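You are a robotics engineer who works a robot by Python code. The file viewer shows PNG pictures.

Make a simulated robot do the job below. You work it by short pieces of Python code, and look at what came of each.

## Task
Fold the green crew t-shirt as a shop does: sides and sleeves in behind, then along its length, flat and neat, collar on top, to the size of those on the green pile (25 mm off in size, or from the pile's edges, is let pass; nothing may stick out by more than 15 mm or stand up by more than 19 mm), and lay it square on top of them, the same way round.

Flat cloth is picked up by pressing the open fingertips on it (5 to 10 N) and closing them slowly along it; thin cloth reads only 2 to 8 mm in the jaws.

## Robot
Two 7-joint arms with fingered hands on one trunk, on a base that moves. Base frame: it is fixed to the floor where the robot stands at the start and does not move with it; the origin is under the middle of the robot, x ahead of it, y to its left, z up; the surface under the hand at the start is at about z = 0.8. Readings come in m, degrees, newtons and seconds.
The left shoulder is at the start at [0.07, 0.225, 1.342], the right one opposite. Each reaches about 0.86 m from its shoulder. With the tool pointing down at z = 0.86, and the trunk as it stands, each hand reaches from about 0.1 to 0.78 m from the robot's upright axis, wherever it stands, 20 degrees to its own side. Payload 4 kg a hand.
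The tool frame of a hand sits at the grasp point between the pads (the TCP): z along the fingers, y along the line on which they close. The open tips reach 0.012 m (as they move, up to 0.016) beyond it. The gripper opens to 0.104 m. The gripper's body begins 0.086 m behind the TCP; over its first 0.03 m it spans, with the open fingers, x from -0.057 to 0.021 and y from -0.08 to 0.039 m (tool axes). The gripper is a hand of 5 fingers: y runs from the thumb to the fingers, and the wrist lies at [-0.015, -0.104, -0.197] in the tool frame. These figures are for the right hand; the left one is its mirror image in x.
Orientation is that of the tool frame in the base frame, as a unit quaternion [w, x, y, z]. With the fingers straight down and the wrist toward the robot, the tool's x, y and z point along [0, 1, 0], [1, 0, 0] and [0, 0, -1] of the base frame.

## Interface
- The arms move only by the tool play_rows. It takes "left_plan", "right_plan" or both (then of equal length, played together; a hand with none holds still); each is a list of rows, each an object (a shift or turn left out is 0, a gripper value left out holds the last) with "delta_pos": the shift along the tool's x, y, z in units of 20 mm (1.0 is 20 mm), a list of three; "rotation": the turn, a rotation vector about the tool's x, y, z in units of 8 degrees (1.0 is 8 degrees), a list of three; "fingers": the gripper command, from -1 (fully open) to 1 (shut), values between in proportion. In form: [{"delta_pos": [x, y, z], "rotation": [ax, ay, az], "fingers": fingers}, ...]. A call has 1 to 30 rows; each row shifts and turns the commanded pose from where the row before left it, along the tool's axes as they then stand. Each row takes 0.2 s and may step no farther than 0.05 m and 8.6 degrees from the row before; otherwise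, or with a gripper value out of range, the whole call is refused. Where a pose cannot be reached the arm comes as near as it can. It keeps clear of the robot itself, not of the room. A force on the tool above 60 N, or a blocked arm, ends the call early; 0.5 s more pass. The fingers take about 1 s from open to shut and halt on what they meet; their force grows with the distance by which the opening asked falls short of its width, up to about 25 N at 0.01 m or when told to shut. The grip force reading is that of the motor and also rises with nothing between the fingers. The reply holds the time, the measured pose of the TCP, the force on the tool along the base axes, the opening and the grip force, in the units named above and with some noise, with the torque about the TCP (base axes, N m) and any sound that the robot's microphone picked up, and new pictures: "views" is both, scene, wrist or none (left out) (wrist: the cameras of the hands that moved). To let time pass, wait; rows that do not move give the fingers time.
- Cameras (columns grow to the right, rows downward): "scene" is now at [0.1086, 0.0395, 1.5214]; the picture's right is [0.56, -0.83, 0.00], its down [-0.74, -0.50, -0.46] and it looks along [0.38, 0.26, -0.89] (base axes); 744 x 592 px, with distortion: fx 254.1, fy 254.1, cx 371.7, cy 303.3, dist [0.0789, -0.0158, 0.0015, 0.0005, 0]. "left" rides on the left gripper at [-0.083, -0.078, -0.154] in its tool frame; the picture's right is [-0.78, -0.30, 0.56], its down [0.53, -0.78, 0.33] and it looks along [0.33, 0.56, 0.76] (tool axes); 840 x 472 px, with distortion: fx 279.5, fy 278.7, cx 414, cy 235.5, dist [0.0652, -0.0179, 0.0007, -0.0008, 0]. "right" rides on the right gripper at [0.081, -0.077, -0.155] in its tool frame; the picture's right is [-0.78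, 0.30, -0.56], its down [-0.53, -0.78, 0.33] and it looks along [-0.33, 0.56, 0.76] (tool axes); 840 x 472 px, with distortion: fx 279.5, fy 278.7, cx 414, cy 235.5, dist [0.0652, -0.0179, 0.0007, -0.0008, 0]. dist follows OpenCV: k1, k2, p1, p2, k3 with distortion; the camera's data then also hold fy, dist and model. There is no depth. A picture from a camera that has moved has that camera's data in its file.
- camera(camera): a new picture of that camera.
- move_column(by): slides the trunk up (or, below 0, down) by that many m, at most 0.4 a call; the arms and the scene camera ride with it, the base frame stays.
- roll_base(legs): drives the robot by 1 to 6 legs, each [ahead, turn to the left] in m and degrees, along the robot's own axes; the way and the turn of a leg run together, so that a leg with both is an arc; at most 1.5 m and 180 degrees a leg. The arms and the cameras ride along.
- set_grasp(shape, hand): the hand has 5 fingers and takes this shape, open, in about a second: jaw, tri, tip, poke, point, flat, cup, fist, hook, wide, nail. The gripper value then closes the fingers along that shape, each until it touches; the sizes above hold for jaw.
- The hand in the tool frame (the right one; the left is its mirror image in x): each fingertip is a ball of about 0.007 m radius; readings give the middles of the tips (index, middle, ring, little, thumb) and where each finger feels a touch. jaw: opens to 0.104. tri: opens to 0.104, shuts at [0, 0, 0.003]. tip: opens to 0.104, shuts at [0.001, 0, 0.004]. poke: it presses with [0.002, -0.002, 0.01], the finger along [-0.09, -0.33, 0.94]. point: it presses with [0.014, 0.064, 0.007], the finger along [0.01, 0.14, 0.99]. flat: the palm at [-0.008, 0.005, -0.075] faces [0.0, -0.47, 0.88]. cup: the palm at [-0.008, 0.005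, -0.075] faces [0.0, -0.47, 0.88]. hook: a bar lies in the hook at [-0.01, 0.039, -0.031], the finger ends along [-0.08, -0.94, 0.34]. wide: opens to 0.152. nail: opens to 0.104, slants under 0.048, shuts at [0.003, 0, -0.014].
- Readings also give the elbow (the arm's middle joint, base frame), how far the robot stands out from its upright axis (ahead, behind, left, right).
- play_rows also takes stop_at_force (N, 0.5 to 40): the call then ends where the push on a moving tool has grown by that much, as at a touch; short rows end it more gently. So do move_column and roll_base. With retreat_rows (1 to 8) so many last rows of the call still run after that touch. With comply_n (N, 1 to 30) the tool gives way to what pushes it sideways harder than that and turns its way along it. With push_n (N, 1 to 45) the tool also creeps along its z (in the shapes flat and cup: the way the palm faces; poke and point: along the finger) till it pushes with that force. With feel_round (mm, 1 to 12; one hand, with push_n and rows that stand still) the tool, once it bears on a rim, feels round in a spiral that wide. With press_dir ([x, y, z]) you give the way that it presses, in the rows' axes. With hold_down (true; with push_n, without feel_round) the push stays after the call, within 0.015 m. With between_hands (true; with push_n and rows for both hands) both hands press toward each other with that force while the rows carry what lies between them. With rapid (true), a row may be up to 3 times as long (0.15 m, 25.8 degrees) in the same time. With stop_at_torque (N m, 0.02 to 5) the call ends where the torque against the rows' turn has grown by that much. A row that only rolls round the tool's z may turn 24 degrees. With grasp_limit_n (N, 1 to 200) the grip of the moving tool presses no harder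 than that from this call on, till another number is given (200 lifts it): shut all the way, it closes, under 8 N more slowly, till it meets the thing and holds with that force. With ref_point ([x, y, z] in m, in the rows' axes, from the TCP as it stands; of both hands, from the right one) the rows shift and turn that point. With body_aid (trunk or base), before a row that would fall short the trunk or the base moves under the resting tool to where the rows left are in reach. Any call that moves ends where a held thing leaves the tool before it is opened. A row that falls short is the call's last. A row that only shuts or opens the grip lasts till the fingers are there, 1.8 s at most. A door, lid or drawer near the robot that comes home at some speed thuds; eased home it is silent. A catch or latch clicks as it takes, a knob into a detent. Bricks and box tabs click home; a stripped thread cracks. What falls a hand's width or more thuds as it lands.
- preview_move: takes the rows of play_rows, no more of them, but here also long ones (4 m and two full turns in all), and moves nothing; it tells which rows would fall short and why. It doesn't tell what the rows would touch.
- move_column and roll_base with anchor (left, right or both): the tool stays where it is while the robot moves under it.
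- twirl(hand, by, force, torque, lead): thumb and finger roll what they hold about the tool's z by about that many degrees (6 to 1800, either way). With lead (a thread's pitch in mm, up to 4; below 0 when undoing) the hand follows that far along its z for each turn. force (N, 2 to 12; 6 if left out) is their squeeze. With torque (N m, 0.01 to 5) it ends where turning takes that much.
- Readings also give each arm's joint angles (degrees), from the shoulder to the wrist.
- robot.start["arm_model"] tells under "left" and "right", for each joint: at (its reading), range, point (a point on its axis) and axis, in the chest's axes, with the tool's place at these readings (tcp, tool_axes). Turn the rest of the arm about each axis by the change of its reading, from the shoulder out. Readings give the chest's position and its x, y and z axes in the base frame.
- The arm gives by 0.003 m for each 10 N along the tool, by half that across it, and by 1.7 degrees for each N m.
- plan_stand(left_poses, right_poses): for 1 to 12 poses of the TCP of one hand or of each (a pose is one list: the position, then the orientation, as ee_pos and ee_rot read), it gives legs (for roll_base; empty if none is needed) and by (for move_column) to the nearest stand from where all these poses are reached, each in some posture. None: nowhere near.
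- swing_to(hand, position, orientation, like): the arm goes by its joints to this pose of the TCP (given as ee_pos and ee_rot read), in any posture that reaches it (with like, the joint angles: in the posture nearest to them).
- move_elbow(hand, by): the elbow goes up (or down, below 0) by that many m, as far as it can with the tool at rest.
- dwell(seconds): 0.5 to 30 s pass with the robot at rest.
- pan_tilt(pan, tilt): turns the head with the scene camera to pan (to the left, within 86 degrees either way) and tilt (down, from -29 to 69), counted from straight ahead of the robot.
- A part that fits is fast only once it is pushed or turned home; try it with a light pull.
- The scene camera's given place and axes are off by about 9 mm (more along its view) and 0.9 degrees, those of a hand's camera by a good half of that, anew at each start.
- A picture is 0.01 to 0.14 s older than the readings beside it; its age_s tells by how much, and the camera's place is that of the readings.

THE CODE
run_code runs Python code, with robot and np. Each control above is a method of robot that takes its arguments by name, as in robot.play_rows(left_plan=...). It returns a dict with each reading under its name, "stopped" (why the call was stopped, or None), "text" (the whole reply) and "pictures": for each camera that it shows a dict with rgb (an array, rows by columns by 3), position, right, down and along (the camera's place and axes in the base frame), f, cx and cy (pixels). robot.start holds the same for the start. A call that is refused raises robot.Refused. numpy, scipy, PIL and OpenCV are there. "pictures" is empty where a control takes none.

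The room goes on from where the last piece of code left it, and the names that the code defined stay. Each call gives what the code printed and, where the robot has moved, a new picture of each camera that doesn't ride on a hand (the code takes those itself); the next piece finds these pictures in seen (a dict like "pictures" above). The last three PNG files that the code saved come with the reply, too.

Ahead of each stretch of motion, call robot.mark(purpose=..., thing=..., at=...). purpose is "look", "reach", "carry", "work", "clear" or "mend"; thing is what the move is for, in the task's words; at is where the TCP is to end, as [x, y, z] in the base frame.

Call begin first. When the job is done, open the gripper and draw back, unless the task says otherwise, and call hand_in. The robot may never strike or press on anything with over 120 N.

Request:
begin()

```text
The code runs in /workdir/runs/start0.
time_s: 0.0
left_ee_pos: [0.3185, 0.351, 1.0142]
left_ee_rot: [0.0, 0.707, 0.707, 0.0]
left_wrist_force: [0.0, 0.0, 0.0]
left_ft_torque: [0.0, 0.0, 0.0]
left_finger_gap: 0.1037
left_gripper_force: 0.1
left_shape: jaw
left_fingertips: [[-0.0061, 0.0575, 0.0028], [0.0107, 0.0587, 0.0048], [0.0284, 0.0594, -0.0001], [0.0427, 0.0567, -0.0192], [0.0007, -0.0594, 0.0019]]
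left_joint angles: [-36.3, 32.7, 29.1, 143.3, 38.6, -74.8, 11.3]
left_elbow: [-0.077, 0.412, 1.113]
right_ee_pos: [0.6059, 0.0067, 1.1229]
right_ee_rot: [0.0, 0.707, 0.707, 0.0]
right_wrist_force: [0.0, 0.0, 0.0]
right_ft_torque: [0.0, 0.0, 0.0]
right_finger_gap: 0.1036
right_gripper_force: 0.0
right_shape: jaw
right_fingertips: [[0.0058, 0.0586, 0.0032], [-0.0111, 0.0593, 0.0037], [-0.0276, 0.0588, 0.0009], [-0.0429, 0.0567, -0.0191], [-0.0001, -0.0586, 0.0023]]
right_joint angles: [83.7, 16.3, -85.6, 89.4, 48.5, -81.8, 74.6]
right_elbow: [0.391, -0.298, 1.309]
trunk travel left (down, up): [-0.837, 0.103]
robot x, y, heading: [0.0033, 0.0031, 0.0]
stands out: [0.68, 0.27, 0.49, 0.36]
chest position: [0.0002, 0.0002, 1.3424]
chest axes: [[1.0, 0.0, -0.0001], [0.0, 1.0, -0.0001], [0.0001, 0.0001, 1.0]]
head pan, tilt: [33.9, 62.5]
at 0 s; pictures: scene
```

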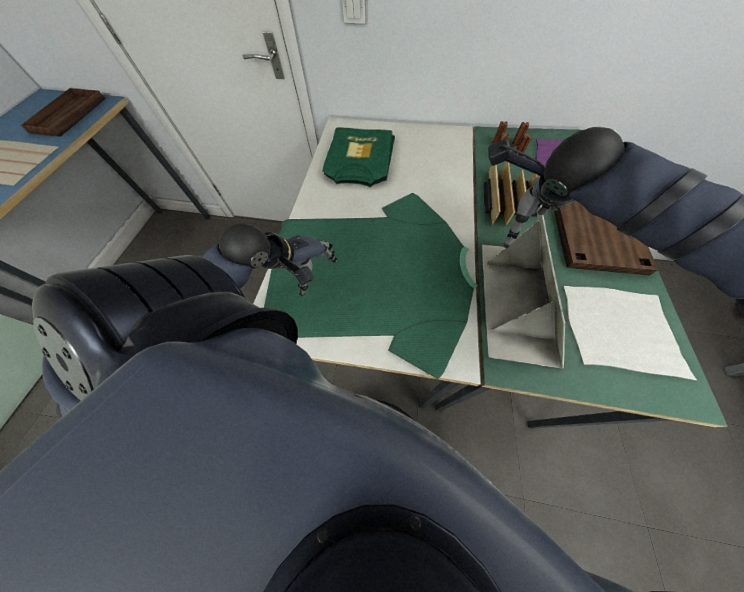

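```python
import numpy as np, cv2, json
from PIL import Image
print(robot.start.keys())
print(robot.start['text'])
print(robot.start['arm_model'])
P={}
for c in ['scene','left','right']:
    r=robot.camera(camera=c)
    p=r['pictures'][c]; P[c]=p
    print(c,{k:v for k,v in p.items() if k!='rgb'})
    im=Image.fromarray(p['rgb']); im.resize((im.width*2,im.height*2),Image.LANCZOS).save(c+'.png')
```

```text
dict_keys(['stopped', 'text', 'time_s', 'left_ee_pos', 'left_ee_rot', 'left_wrist_force', 'left_ft_torque', 'left_finger_gap', 'left_gripper_force', 'left_shape', 'left_fingertips', 'left_joint angles', 'left_elbow', 'right_ee_pos', 'right_ee_rot', 'right_wrist_force', 'right_ft_torque', 'right_finger_gap', 'right_gripper_force', 'right_shape', 'right_fingertips', 'right_joint angles', 'right_elbow', 'trunk travel left (down, up)', 'robot x, y, heading', 'stands out', 'chest position', 'chest axes', 'head pan, tilt', 'pictures', 'arm_model'])
time_s: 0.0
left_ee_pos: [0.3185, 0.351, 1.0142]
left_ee_rot: [0.0, 0.707, 0.707, 0.0]
left_wrist_force: [0.0, 0.0, 0.0]
left_ft_torque: [0.0, 0.0, 0.0]
left_finger_gap: 0.1037
left_gripper_force: 0.1
left_shape: jaw
left_fingertips: [[-0.0061, 0.0575, 0.0028], [0.0107, 0.0587, 0.0048], [0.0284, 0.0594, -0.0001], [0.0427, 0.0567, -0.0192], [0.0007, -0.0594, 0.0019]]
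left_joint angles: [-36.3, 32.7, 29.1, 143.3, 38.6, -74.8, 11.3]
left_elbow: [-0.077, 0.412, 1.113]
right_ee_pos: [0.6059, 0.0067, 1.1229]
right_ee_rot: [0.0, 0.707, 0.707, 0.0]
right_wrist_force: [0.0, 0.0, 0.0]
right_ft_torque: [0.0, 0.0, 0.0]
right_finger_gap: 0.1036
right_gripper_force: 0.0
right_shape: jaw
right_fingertips: [[0.0058, 0.0586, 0.0032], [-0.0111, 0.0593, 0.0037], [-0.0276, 0.0588, 0.0009], [-0.0429, 0.0567, -0.0191], [-0.0001, -0.0586, 0.0023]]
right_joint angles: [83.7, 16.3, -85.6, 89.4, 48.5, -81.8, 74.6]
right_elbow: [0.391, -0.298, 1.309]
trunk travel left (down, up): [-0.837, 0.103]
robot x, y, heading: [0.0033, 0.0031, 0.0]
stands out: [0.68, 0.27, 0.49, 0.36]
chest position: [0.0002, 0.0002, 1.3424]
chest axes: [[1.0, 0.0, -0.0001], [0.0, 1.0, -0.0001], [0.0001, 0.0001, 1.0]]
head pan, tilt: [33.9, 62.5]
{'left': {'at': [-36.28, 32.72, 29.08, 143.31, 38.56, -74.84, 11.33], 'range': [[-66.0, 170.0], [-23.0, 147.0], [-147.0, 147.0], [2.0, 144.0], [-164.0, 164.0], [-115.0, 115.0], [-172.0, 172.0]], 'point': [[0.0698, 0.1548, 0.0001], [0.0698, 0.2248, 0.0001], [0.0205, 0.2784, -0.067], [-0.0772, 0.4114, -0.2298], [0.0212, 0.4057, -0.2069], [0.2136, 0.3658, -0.1307], [0.2468, 0.3658, -0.1746]], 'axis': [[0.0, -1.0, -0.0001], [0.8062, 0.0001, -0.5916], [0.4977, -0.5407, 0.6782], [0.1124, -0.7351, -0.6685], [-0.913, 0.1892, -0.3615], [-0.1566, -0.9806, -0.1177], [-0.6024, 0.0004, 0.7982]], 'slides': [False, False, False, False, False, False, False], 'tcp': [0.3182, 0.3507, -0.3279], 'tool_axes': [[-0.0002, 1.0, -0.0006], [1.0, 0.0002, 0.0008], [0.0008, -0.0006, -1.0]]}, 'right': {'at': [83.73, 16.28, -85.63, 89.42, 48.45, -81.82, 74.61], 'range': [[-66.0, 170.0], [-23.0, 147.0], [-147.0, 147.0], [2.0, 144.0], [-164.0, 164.0], [-115.0, 115.0], [-172.0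, 172.0]], 'point': [[0.0698, -0.1552, 0.0001], [0.0698, -0.2252, 0.0], [0.1643, -0.2529, -0.0103], [0.3904, -0.2985, -0.0336], [0.4388, -0.2097, -0.0313], [0.5011, -0.0085, -0.022], [0.5342, -0.0086, -0.0659]], 'axis': [[0.0, -1.0, -0.0001], [-0.109, 0.0001, -0.994], [0.9542, -0.2804, -0.1047], [0.0874, -0.0732, 0.9935], [0.2959, 0.9542, 0.0443], [0.7699, -0.2656, 0.5802], [0.6018, -0.0004, -0.7986]], 'slides': [False, False, False, False, False, False, False], 'tcp': [0.6056, 0.0064, -0.2192], 'tool_axes': [[0.0004, 1.0, -0.0001], [1.0, -0.0004, 0.0], [0.0, -0.0001, -1.0]]}}
scene {'position': array([0.1086, 0.0395, 1.5214]), 'right': array([ 0.5583, -0.8296,  0.    ]), 'down': array([-0.736 , -0.4953, -0.4615]), 'along': array([ 0.3829,  0.2577, -0.8871]), 'f': 254.1, 'cx': 371.7, 'cy': 303.3, 'fy': 254.1, 'dist': array([ 0.0789, -0.0158,  0.0015,  0.0005,  0.    ]), 'model': 'radial', 'age_s': 0.079}
left {'position': array([0.2408, 0.2684, 1.167 ]), 'right': array([-0.2942, -0.7776, -0.5555]), 'down': array([-0.7773,  0.5329, -0.3344]), 'along': array([ 0.5562,  0.3334, -0.7613]), 'f': 279.5, 'cx': 414.0, 'cy': 235.5, 'fy': 278.7, 'dist': array([ 0.0652, -0.0179,  0.0007, -0.0008,  0.    ]), 'model': 'radial', 'age_s': 0.078}
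right {'position': array([0.529 , 0.087 , 1.2786]), 'right': array([ 0.2965, -0.7753,  0.5577]), 'down': array([-0.7757, -0.5362, -0.3329]), 'along': array([ 0.5571, -0.334 , -0.7603]), 'f': 279.5, 'cx': 414.0, 'cy': 235.5, 'fy': 278.7, 'dist': array([ 0.0652, -0.0179,  0.0007, -0.0008,  0.    ]), 'model': 'radial', 'age_s': 0.079}
at 0 s; pictures: scene.png, left.png, right.png
```

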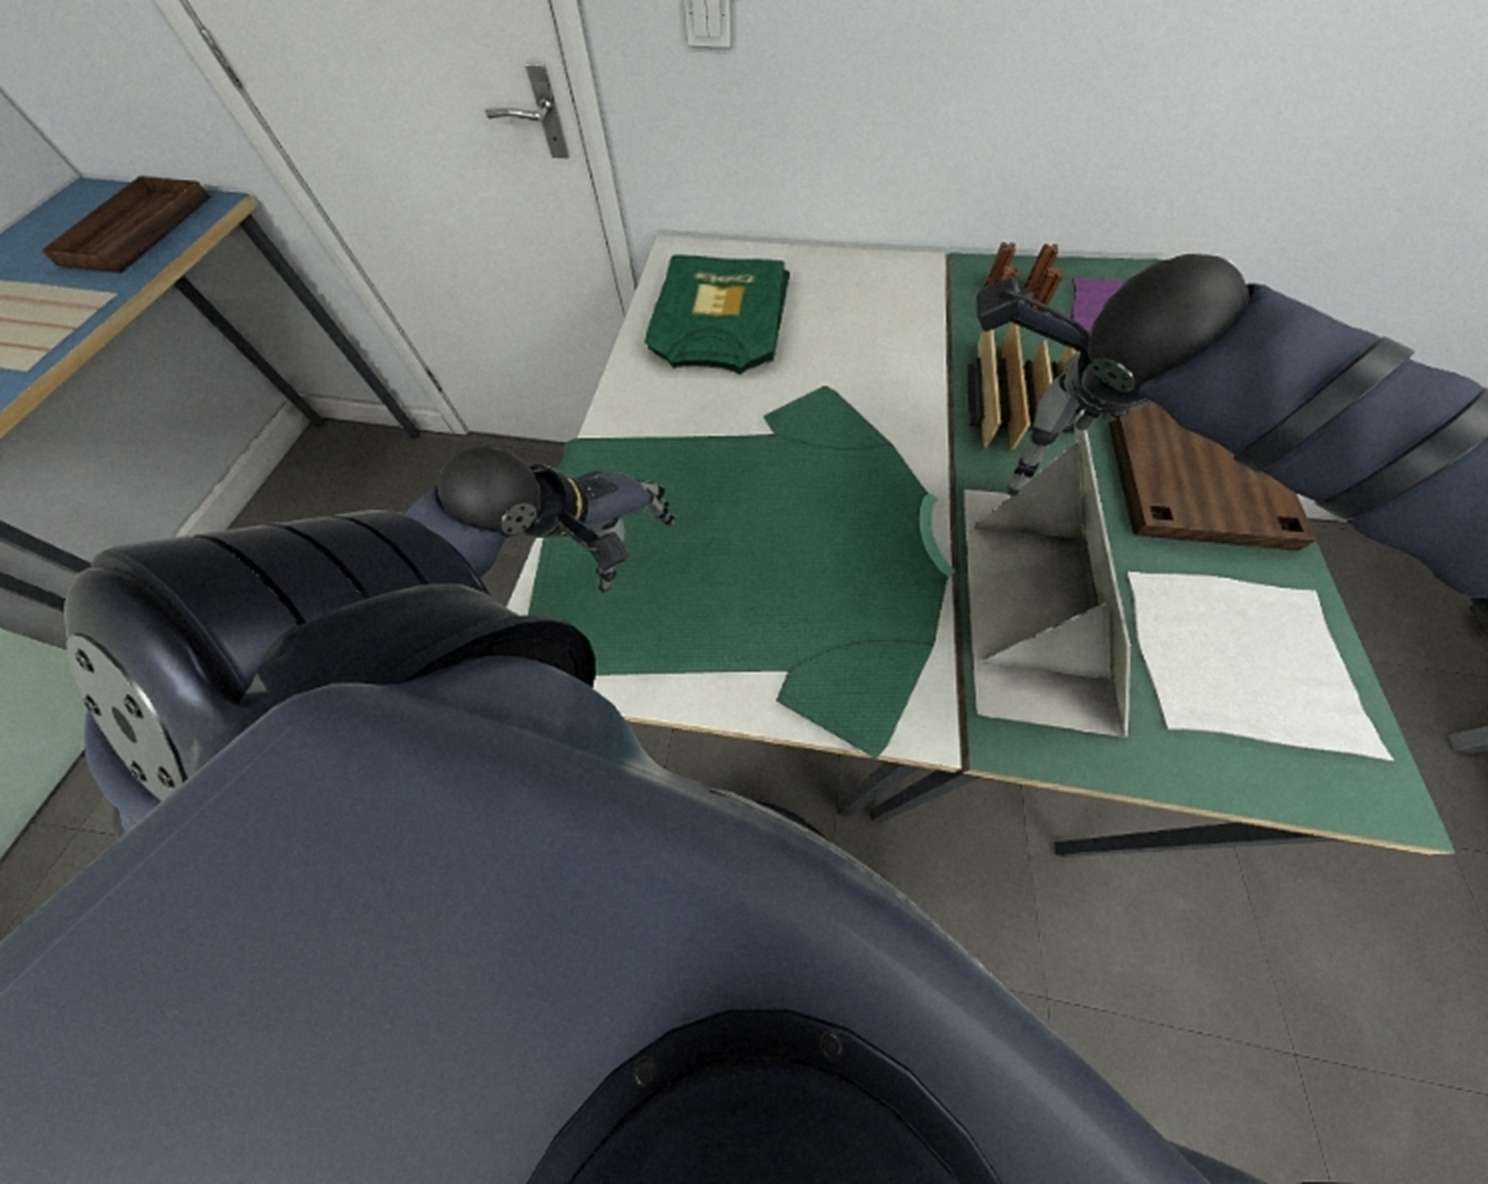

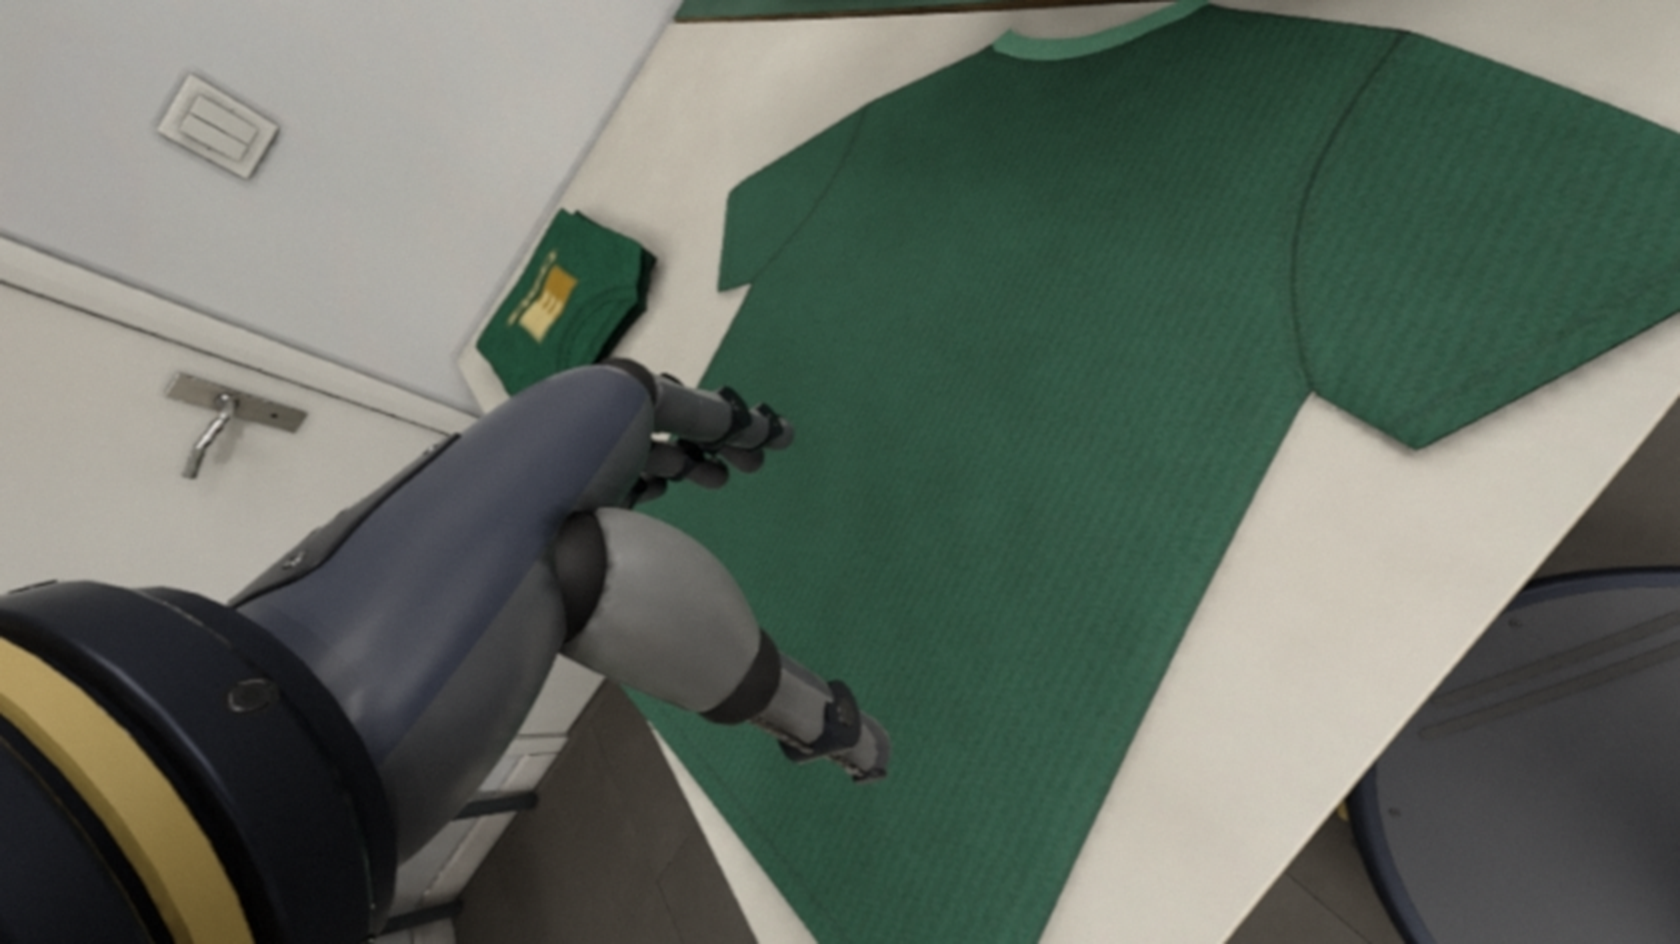

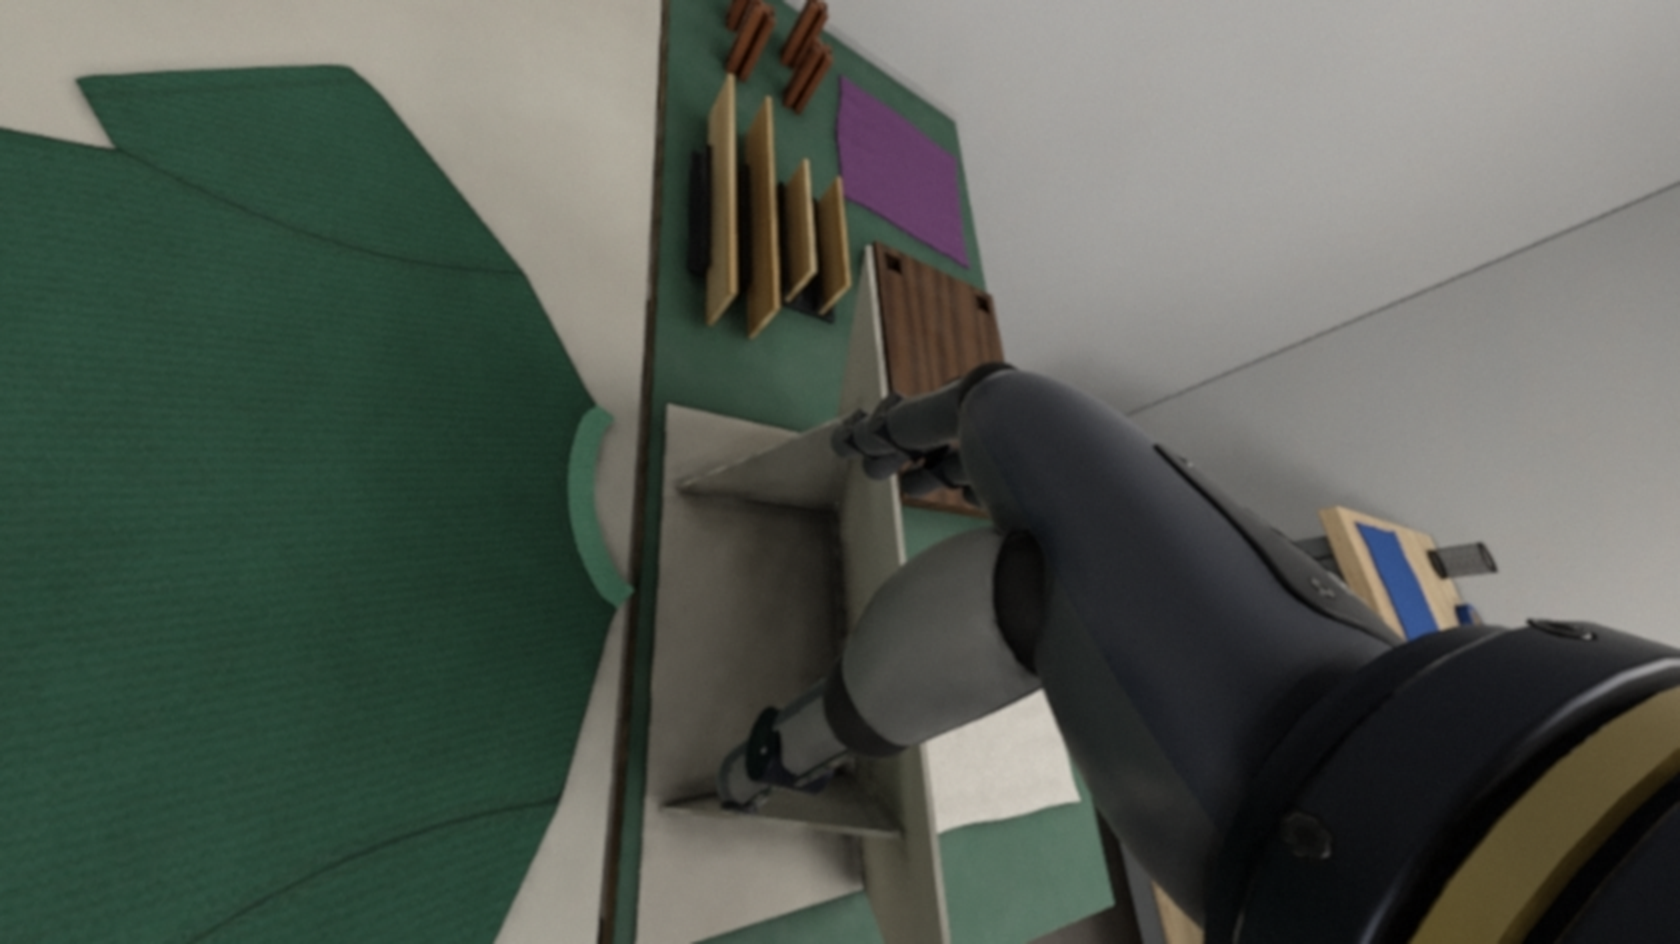

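```python
from scipy.spatial.transform import Rotation as Rot
def Kof(p): return np.array([[p['f'],0,p['cx']],[0,p.get('fy',p['f']),p['cy']],[0,0,1.]])
def Rof(p): 
    M=np.array([p['right'],p['down'],p['along']],float)
    u,s,vt=np.linalg.svd(M); return u@vt
def proj(p,X):
    X=np.asarray(X,float).reshape(-1,3)
    c=(X-p['position'])@Rof(p).T
    x=c[:,0]/c[:,2]; y=c[:,1]/c[:,2]
    k1,k2,p1,p2,k3=p['dist']
    r2=x*x+y*y
    d=1+k1*r2+k2*r2**2+k3*r2**3
    xd=x*d+2*p1*x*y+p2*(r2+2*x*x); yd=y*d+p1*(r2+2*y*y)+2*p2*x*y
    uv=np.c_[xd*p['f']+p['cx'],yd*p.get('fy',p['f'])+p['cy']]
    uv[(c[:,2]<0.01)|(r2>4.0)]=-1e4
    return uv
def ray(p,uv):
    uv=np.asarray(uv,float).reshape(-1,1,2)
    n=cv2.undistortPointsIter(uv,Kof(p),np.array(p['dist']),None,None,(3,100,1e-9)).reshape(-1,2)
    d=np.c_[n,np.ones(len(n))]@Rof(p)
    return d/np.linalg.norm(d,axis=1)[:,None]
def onz(p,uv,z):
    d=ray(p,uv); t=(z-p['position'][2])/d[:,2]
    return p['position']+d*t[:,None]
def tri(obs):
    A=np.zeros((3,3));b=np.zeros(3)
    for p,uv in obs:
        d=ray(p,uv)[0]; M=np.eye(3)-np.outer(d,d); A+=M;b+=M@p['position']
    X=np.linalg.solve(A,b)
    return X,[np.round(proj(p,X)[0]-uv,1) for p,uv in obs]
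def topview(p,z,xr=(0.0,1.4),yr=(-0.4,1.1),res=0.001,grid=0.1):
    xs=np.arange(xr[1],xr[0],-res); ys=np.arange(yr[1],yr[0],-res)
    Y,X=np.meshgrid(ys,xs)
    uv=proj(p,np.c_[X.ravel(),Y.ravel(),np.full(X.size,z)]).astype(np.float32)
    im=cv2.remap(p['rgb'],uv[:,0].reshape(X.shape),uv[:,1].reshape(X.shape),cv2.INTER_CUBIC)
    if grid:
        for x in np.arange(np.ceil(xr[0]/grid)*grid,xr[1],grid):
            r=int(round((xr[1]-x)/res)); cv2.line(im,(0,r),(im.shape[1],r),(255,255,0),1); cv2.putText(im,'%.2f'%x,(2,r-2),0,0.45,(255,0,0),1)
        for y in np.arange(np.ceil(yr[0]/grid)*grid,yr[1],grid):
            c=int(round((yr[1]-y)/res)); cv2.line(im,(c,0),(c,im.shape[0]),(255,255,0),1); cv2.putText(im,'%.2f'%y,(c+2,12),0,0.45,(255,0,0),1)
    return im
def save(im,n): Image.fromarray(im).save(n)
S,L,R=P['scene'],P['left'],P['right']
for name,obs in dict(
 farsleeve_tip=[(S,(826/2,386/2)),(L,(731/2,191/2)),(R,(350/2,67/2))],
 farsleeve_low=[(S,(764/2,417/2)),(L,(719/2,292/2)),(R,(77/2,78/2))],
 fararmpit=[(S,(774/2,433/2)),(L,(750/2,285/2)),(R,(116/2,149/2))],
 neararmpit=[(S,(785/2,671/2)),(L,(1312/2,391/2))],
 nearsleevelow=[(S,(777/2,700/2)),(L,(1416/2,449/2))],
 nearsh=[(S,(935/2,640/2)),(L,(1410/2,32/2)),(R,(558/2,801/2))],
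 ).items():
    print(name,*tri([(p,np.array(u)-0.25) for p,u in obs]))
save(topview(S,0.8),'ts.png');save(topview(L,0.8),'tl.png');save(topview(R,0.8),'tr.png')
```

```text
farsleeve_tip [0.92913232 0.4004922  0.8132159 ] [array([-1.5, -2.9]), array([ 4.4, -0.5]), array([0. , 1.7])]
farsleeve_low [0.78664355 0.45839958 0.81479961] [array([-2. , -3.1]), array([ 4.7, -1. ]), array([1.1, 3. ])]
fararmpit [0.76342308 0.42043096 0.81041192] [array([-2.1, -2.5]), array([ 5.3, -1.1]), array([0.3, 0.3])]
neararmpit [0.3750484  0.14050851 0.78030926] [array([ 0.5, -0.9]), array([2. , 2.2])]
nearsleevelow [0.32827602 0.12702382 0.7734486 ] [array([ 0., -0.]), array([0.1, 0.1])]
nearsh [ 0.52471946 -0.01897497  0.81171658] [array([-2.3,  0.3]), array([ 8.3, -5.6]), array([ 1.8, -5.1])]
at 0 s; pictures: ts.png, tl.png, tr.png
```

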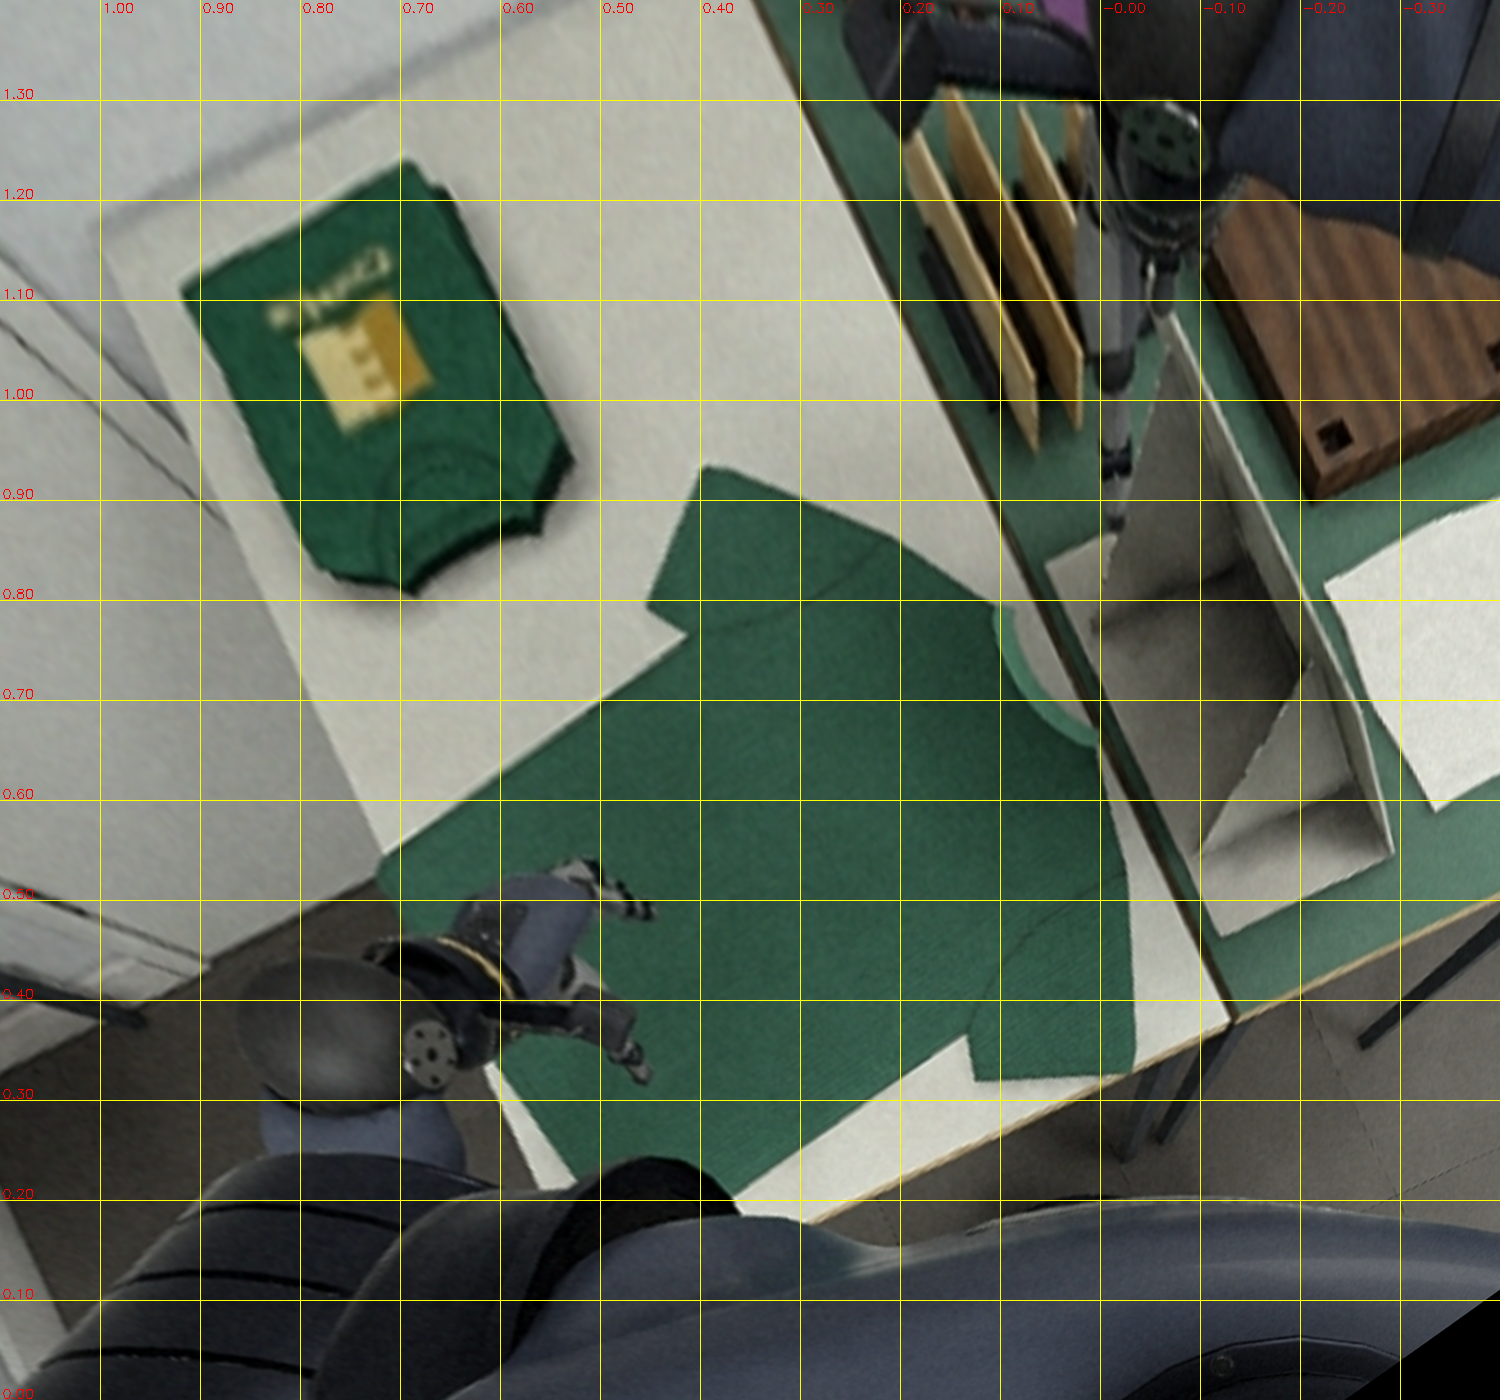

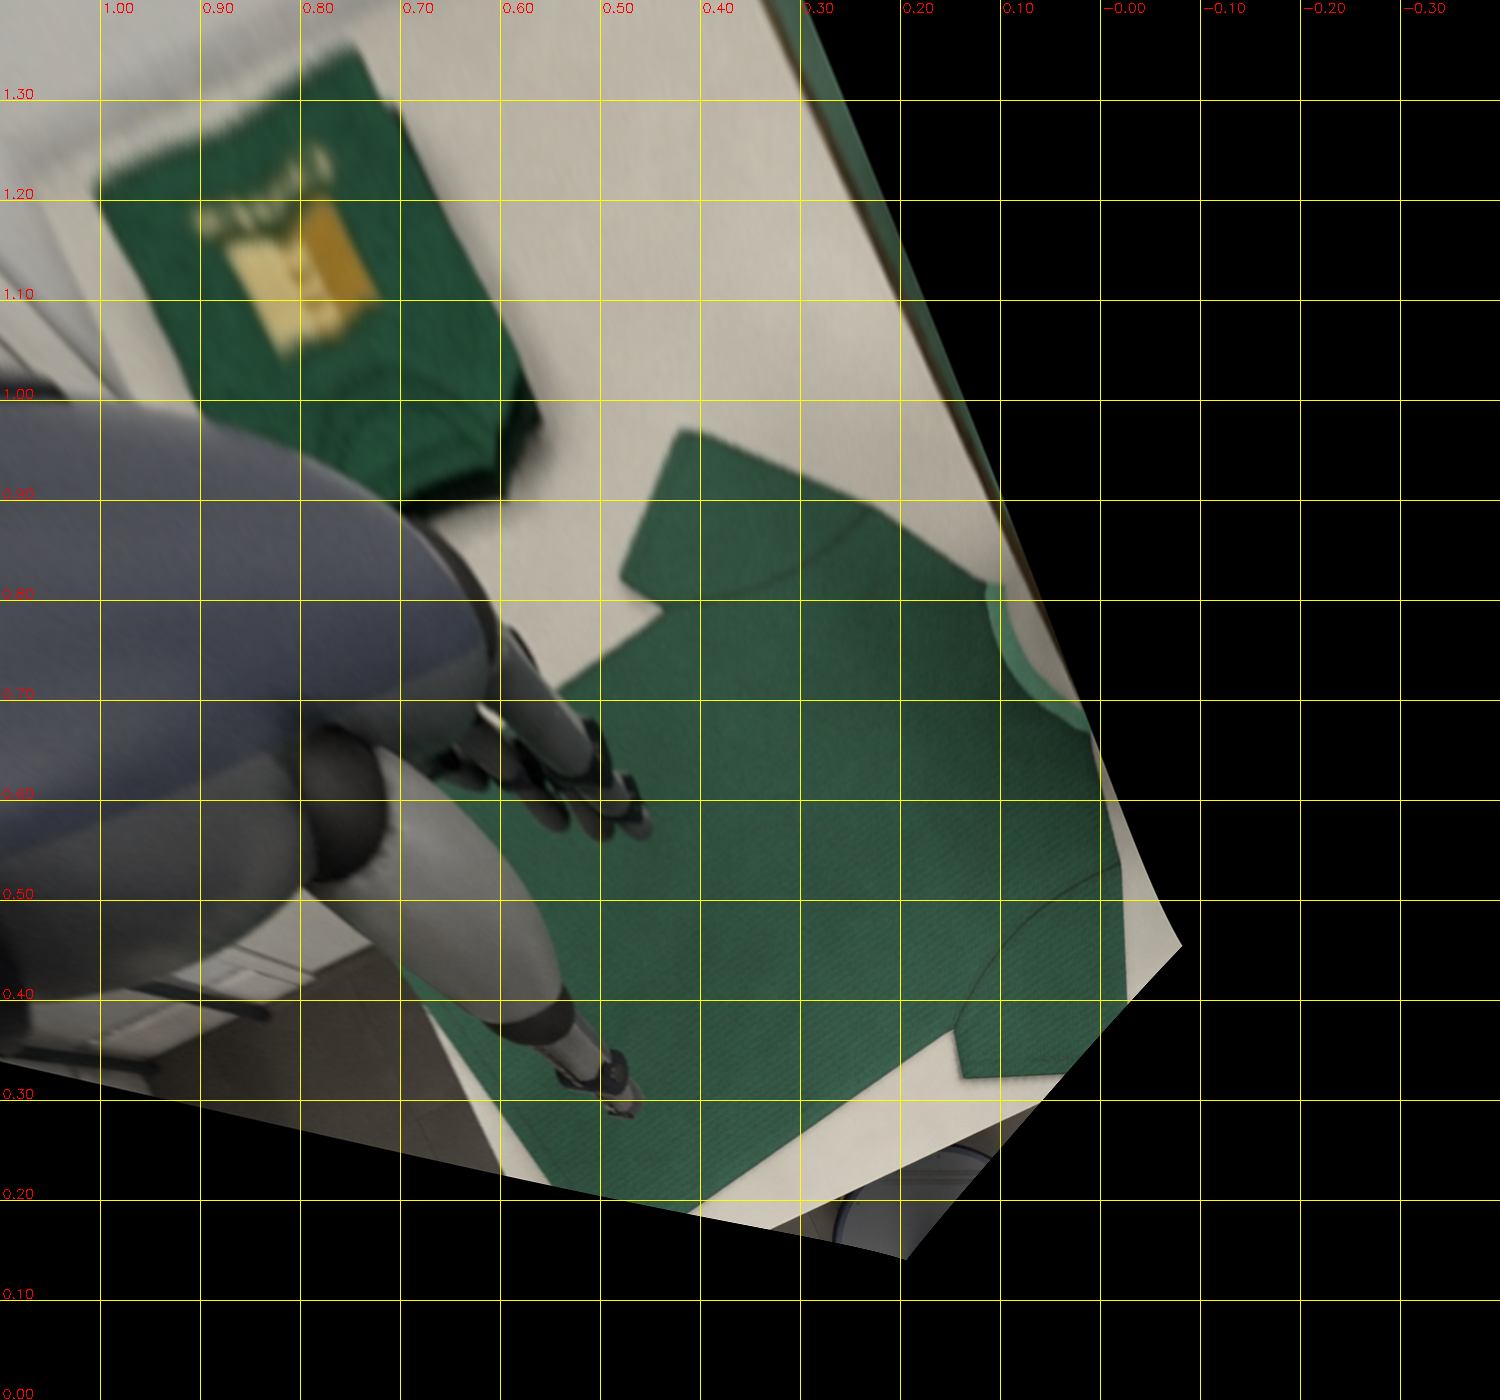

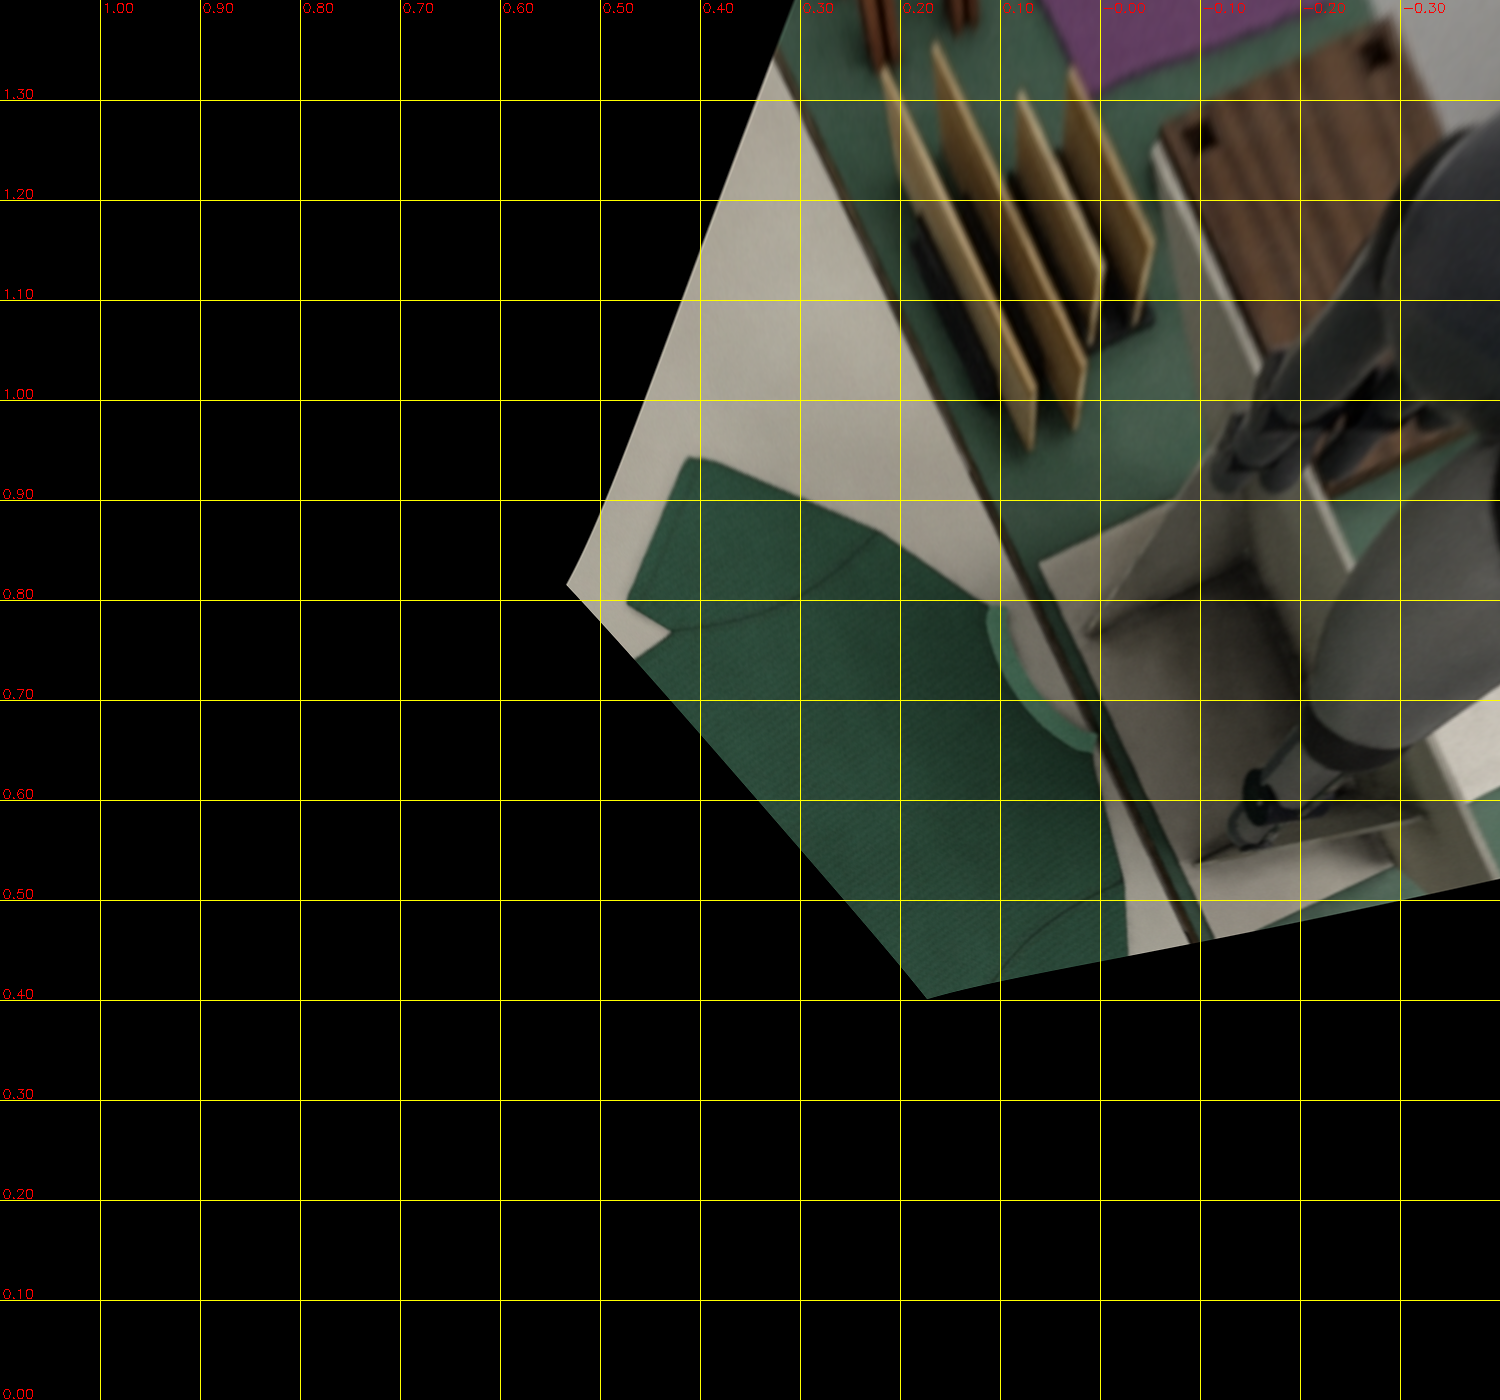

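```python
import time
def avgpic(c,n=6):
    ps=[robot.camera(camera=c)['pictures'][c] for i in range(n)]
    p=dict(ps[-1]); p['rgb']=np.mean([q['rgb'].astype(float) for q in ps],0).round().astype(np.uint8); return p
S=avgpic('scene')
def crop(p,x0,y0,x1,y1,k=6,gamma=1.0):
    im=p['rgb'][y0:y1,x0:x1]
    im=(255*(im/255.)**gamma).astype(np.uint8)
    return cv2.resize(im,None,fx=k,fy=k,interpolation=cv2.INTER_CUBIC)
save(crop(S,305,105,425,205,10,0.7),'a.png')
save(topview(S,0.0,(-1.0,2.0),(-1.0,2.6),0.003,0.5),'b.png')
save(topview(S,0.8,(-1.0,2.0),(-1.0,2.6),0.003,0.5),'c.png')
print([m for m in dir(robot) if not m.startswith('_')])
```

```text
['Refused', 'start']
at 0 s; pictures: a.png, b.png, c.png
```

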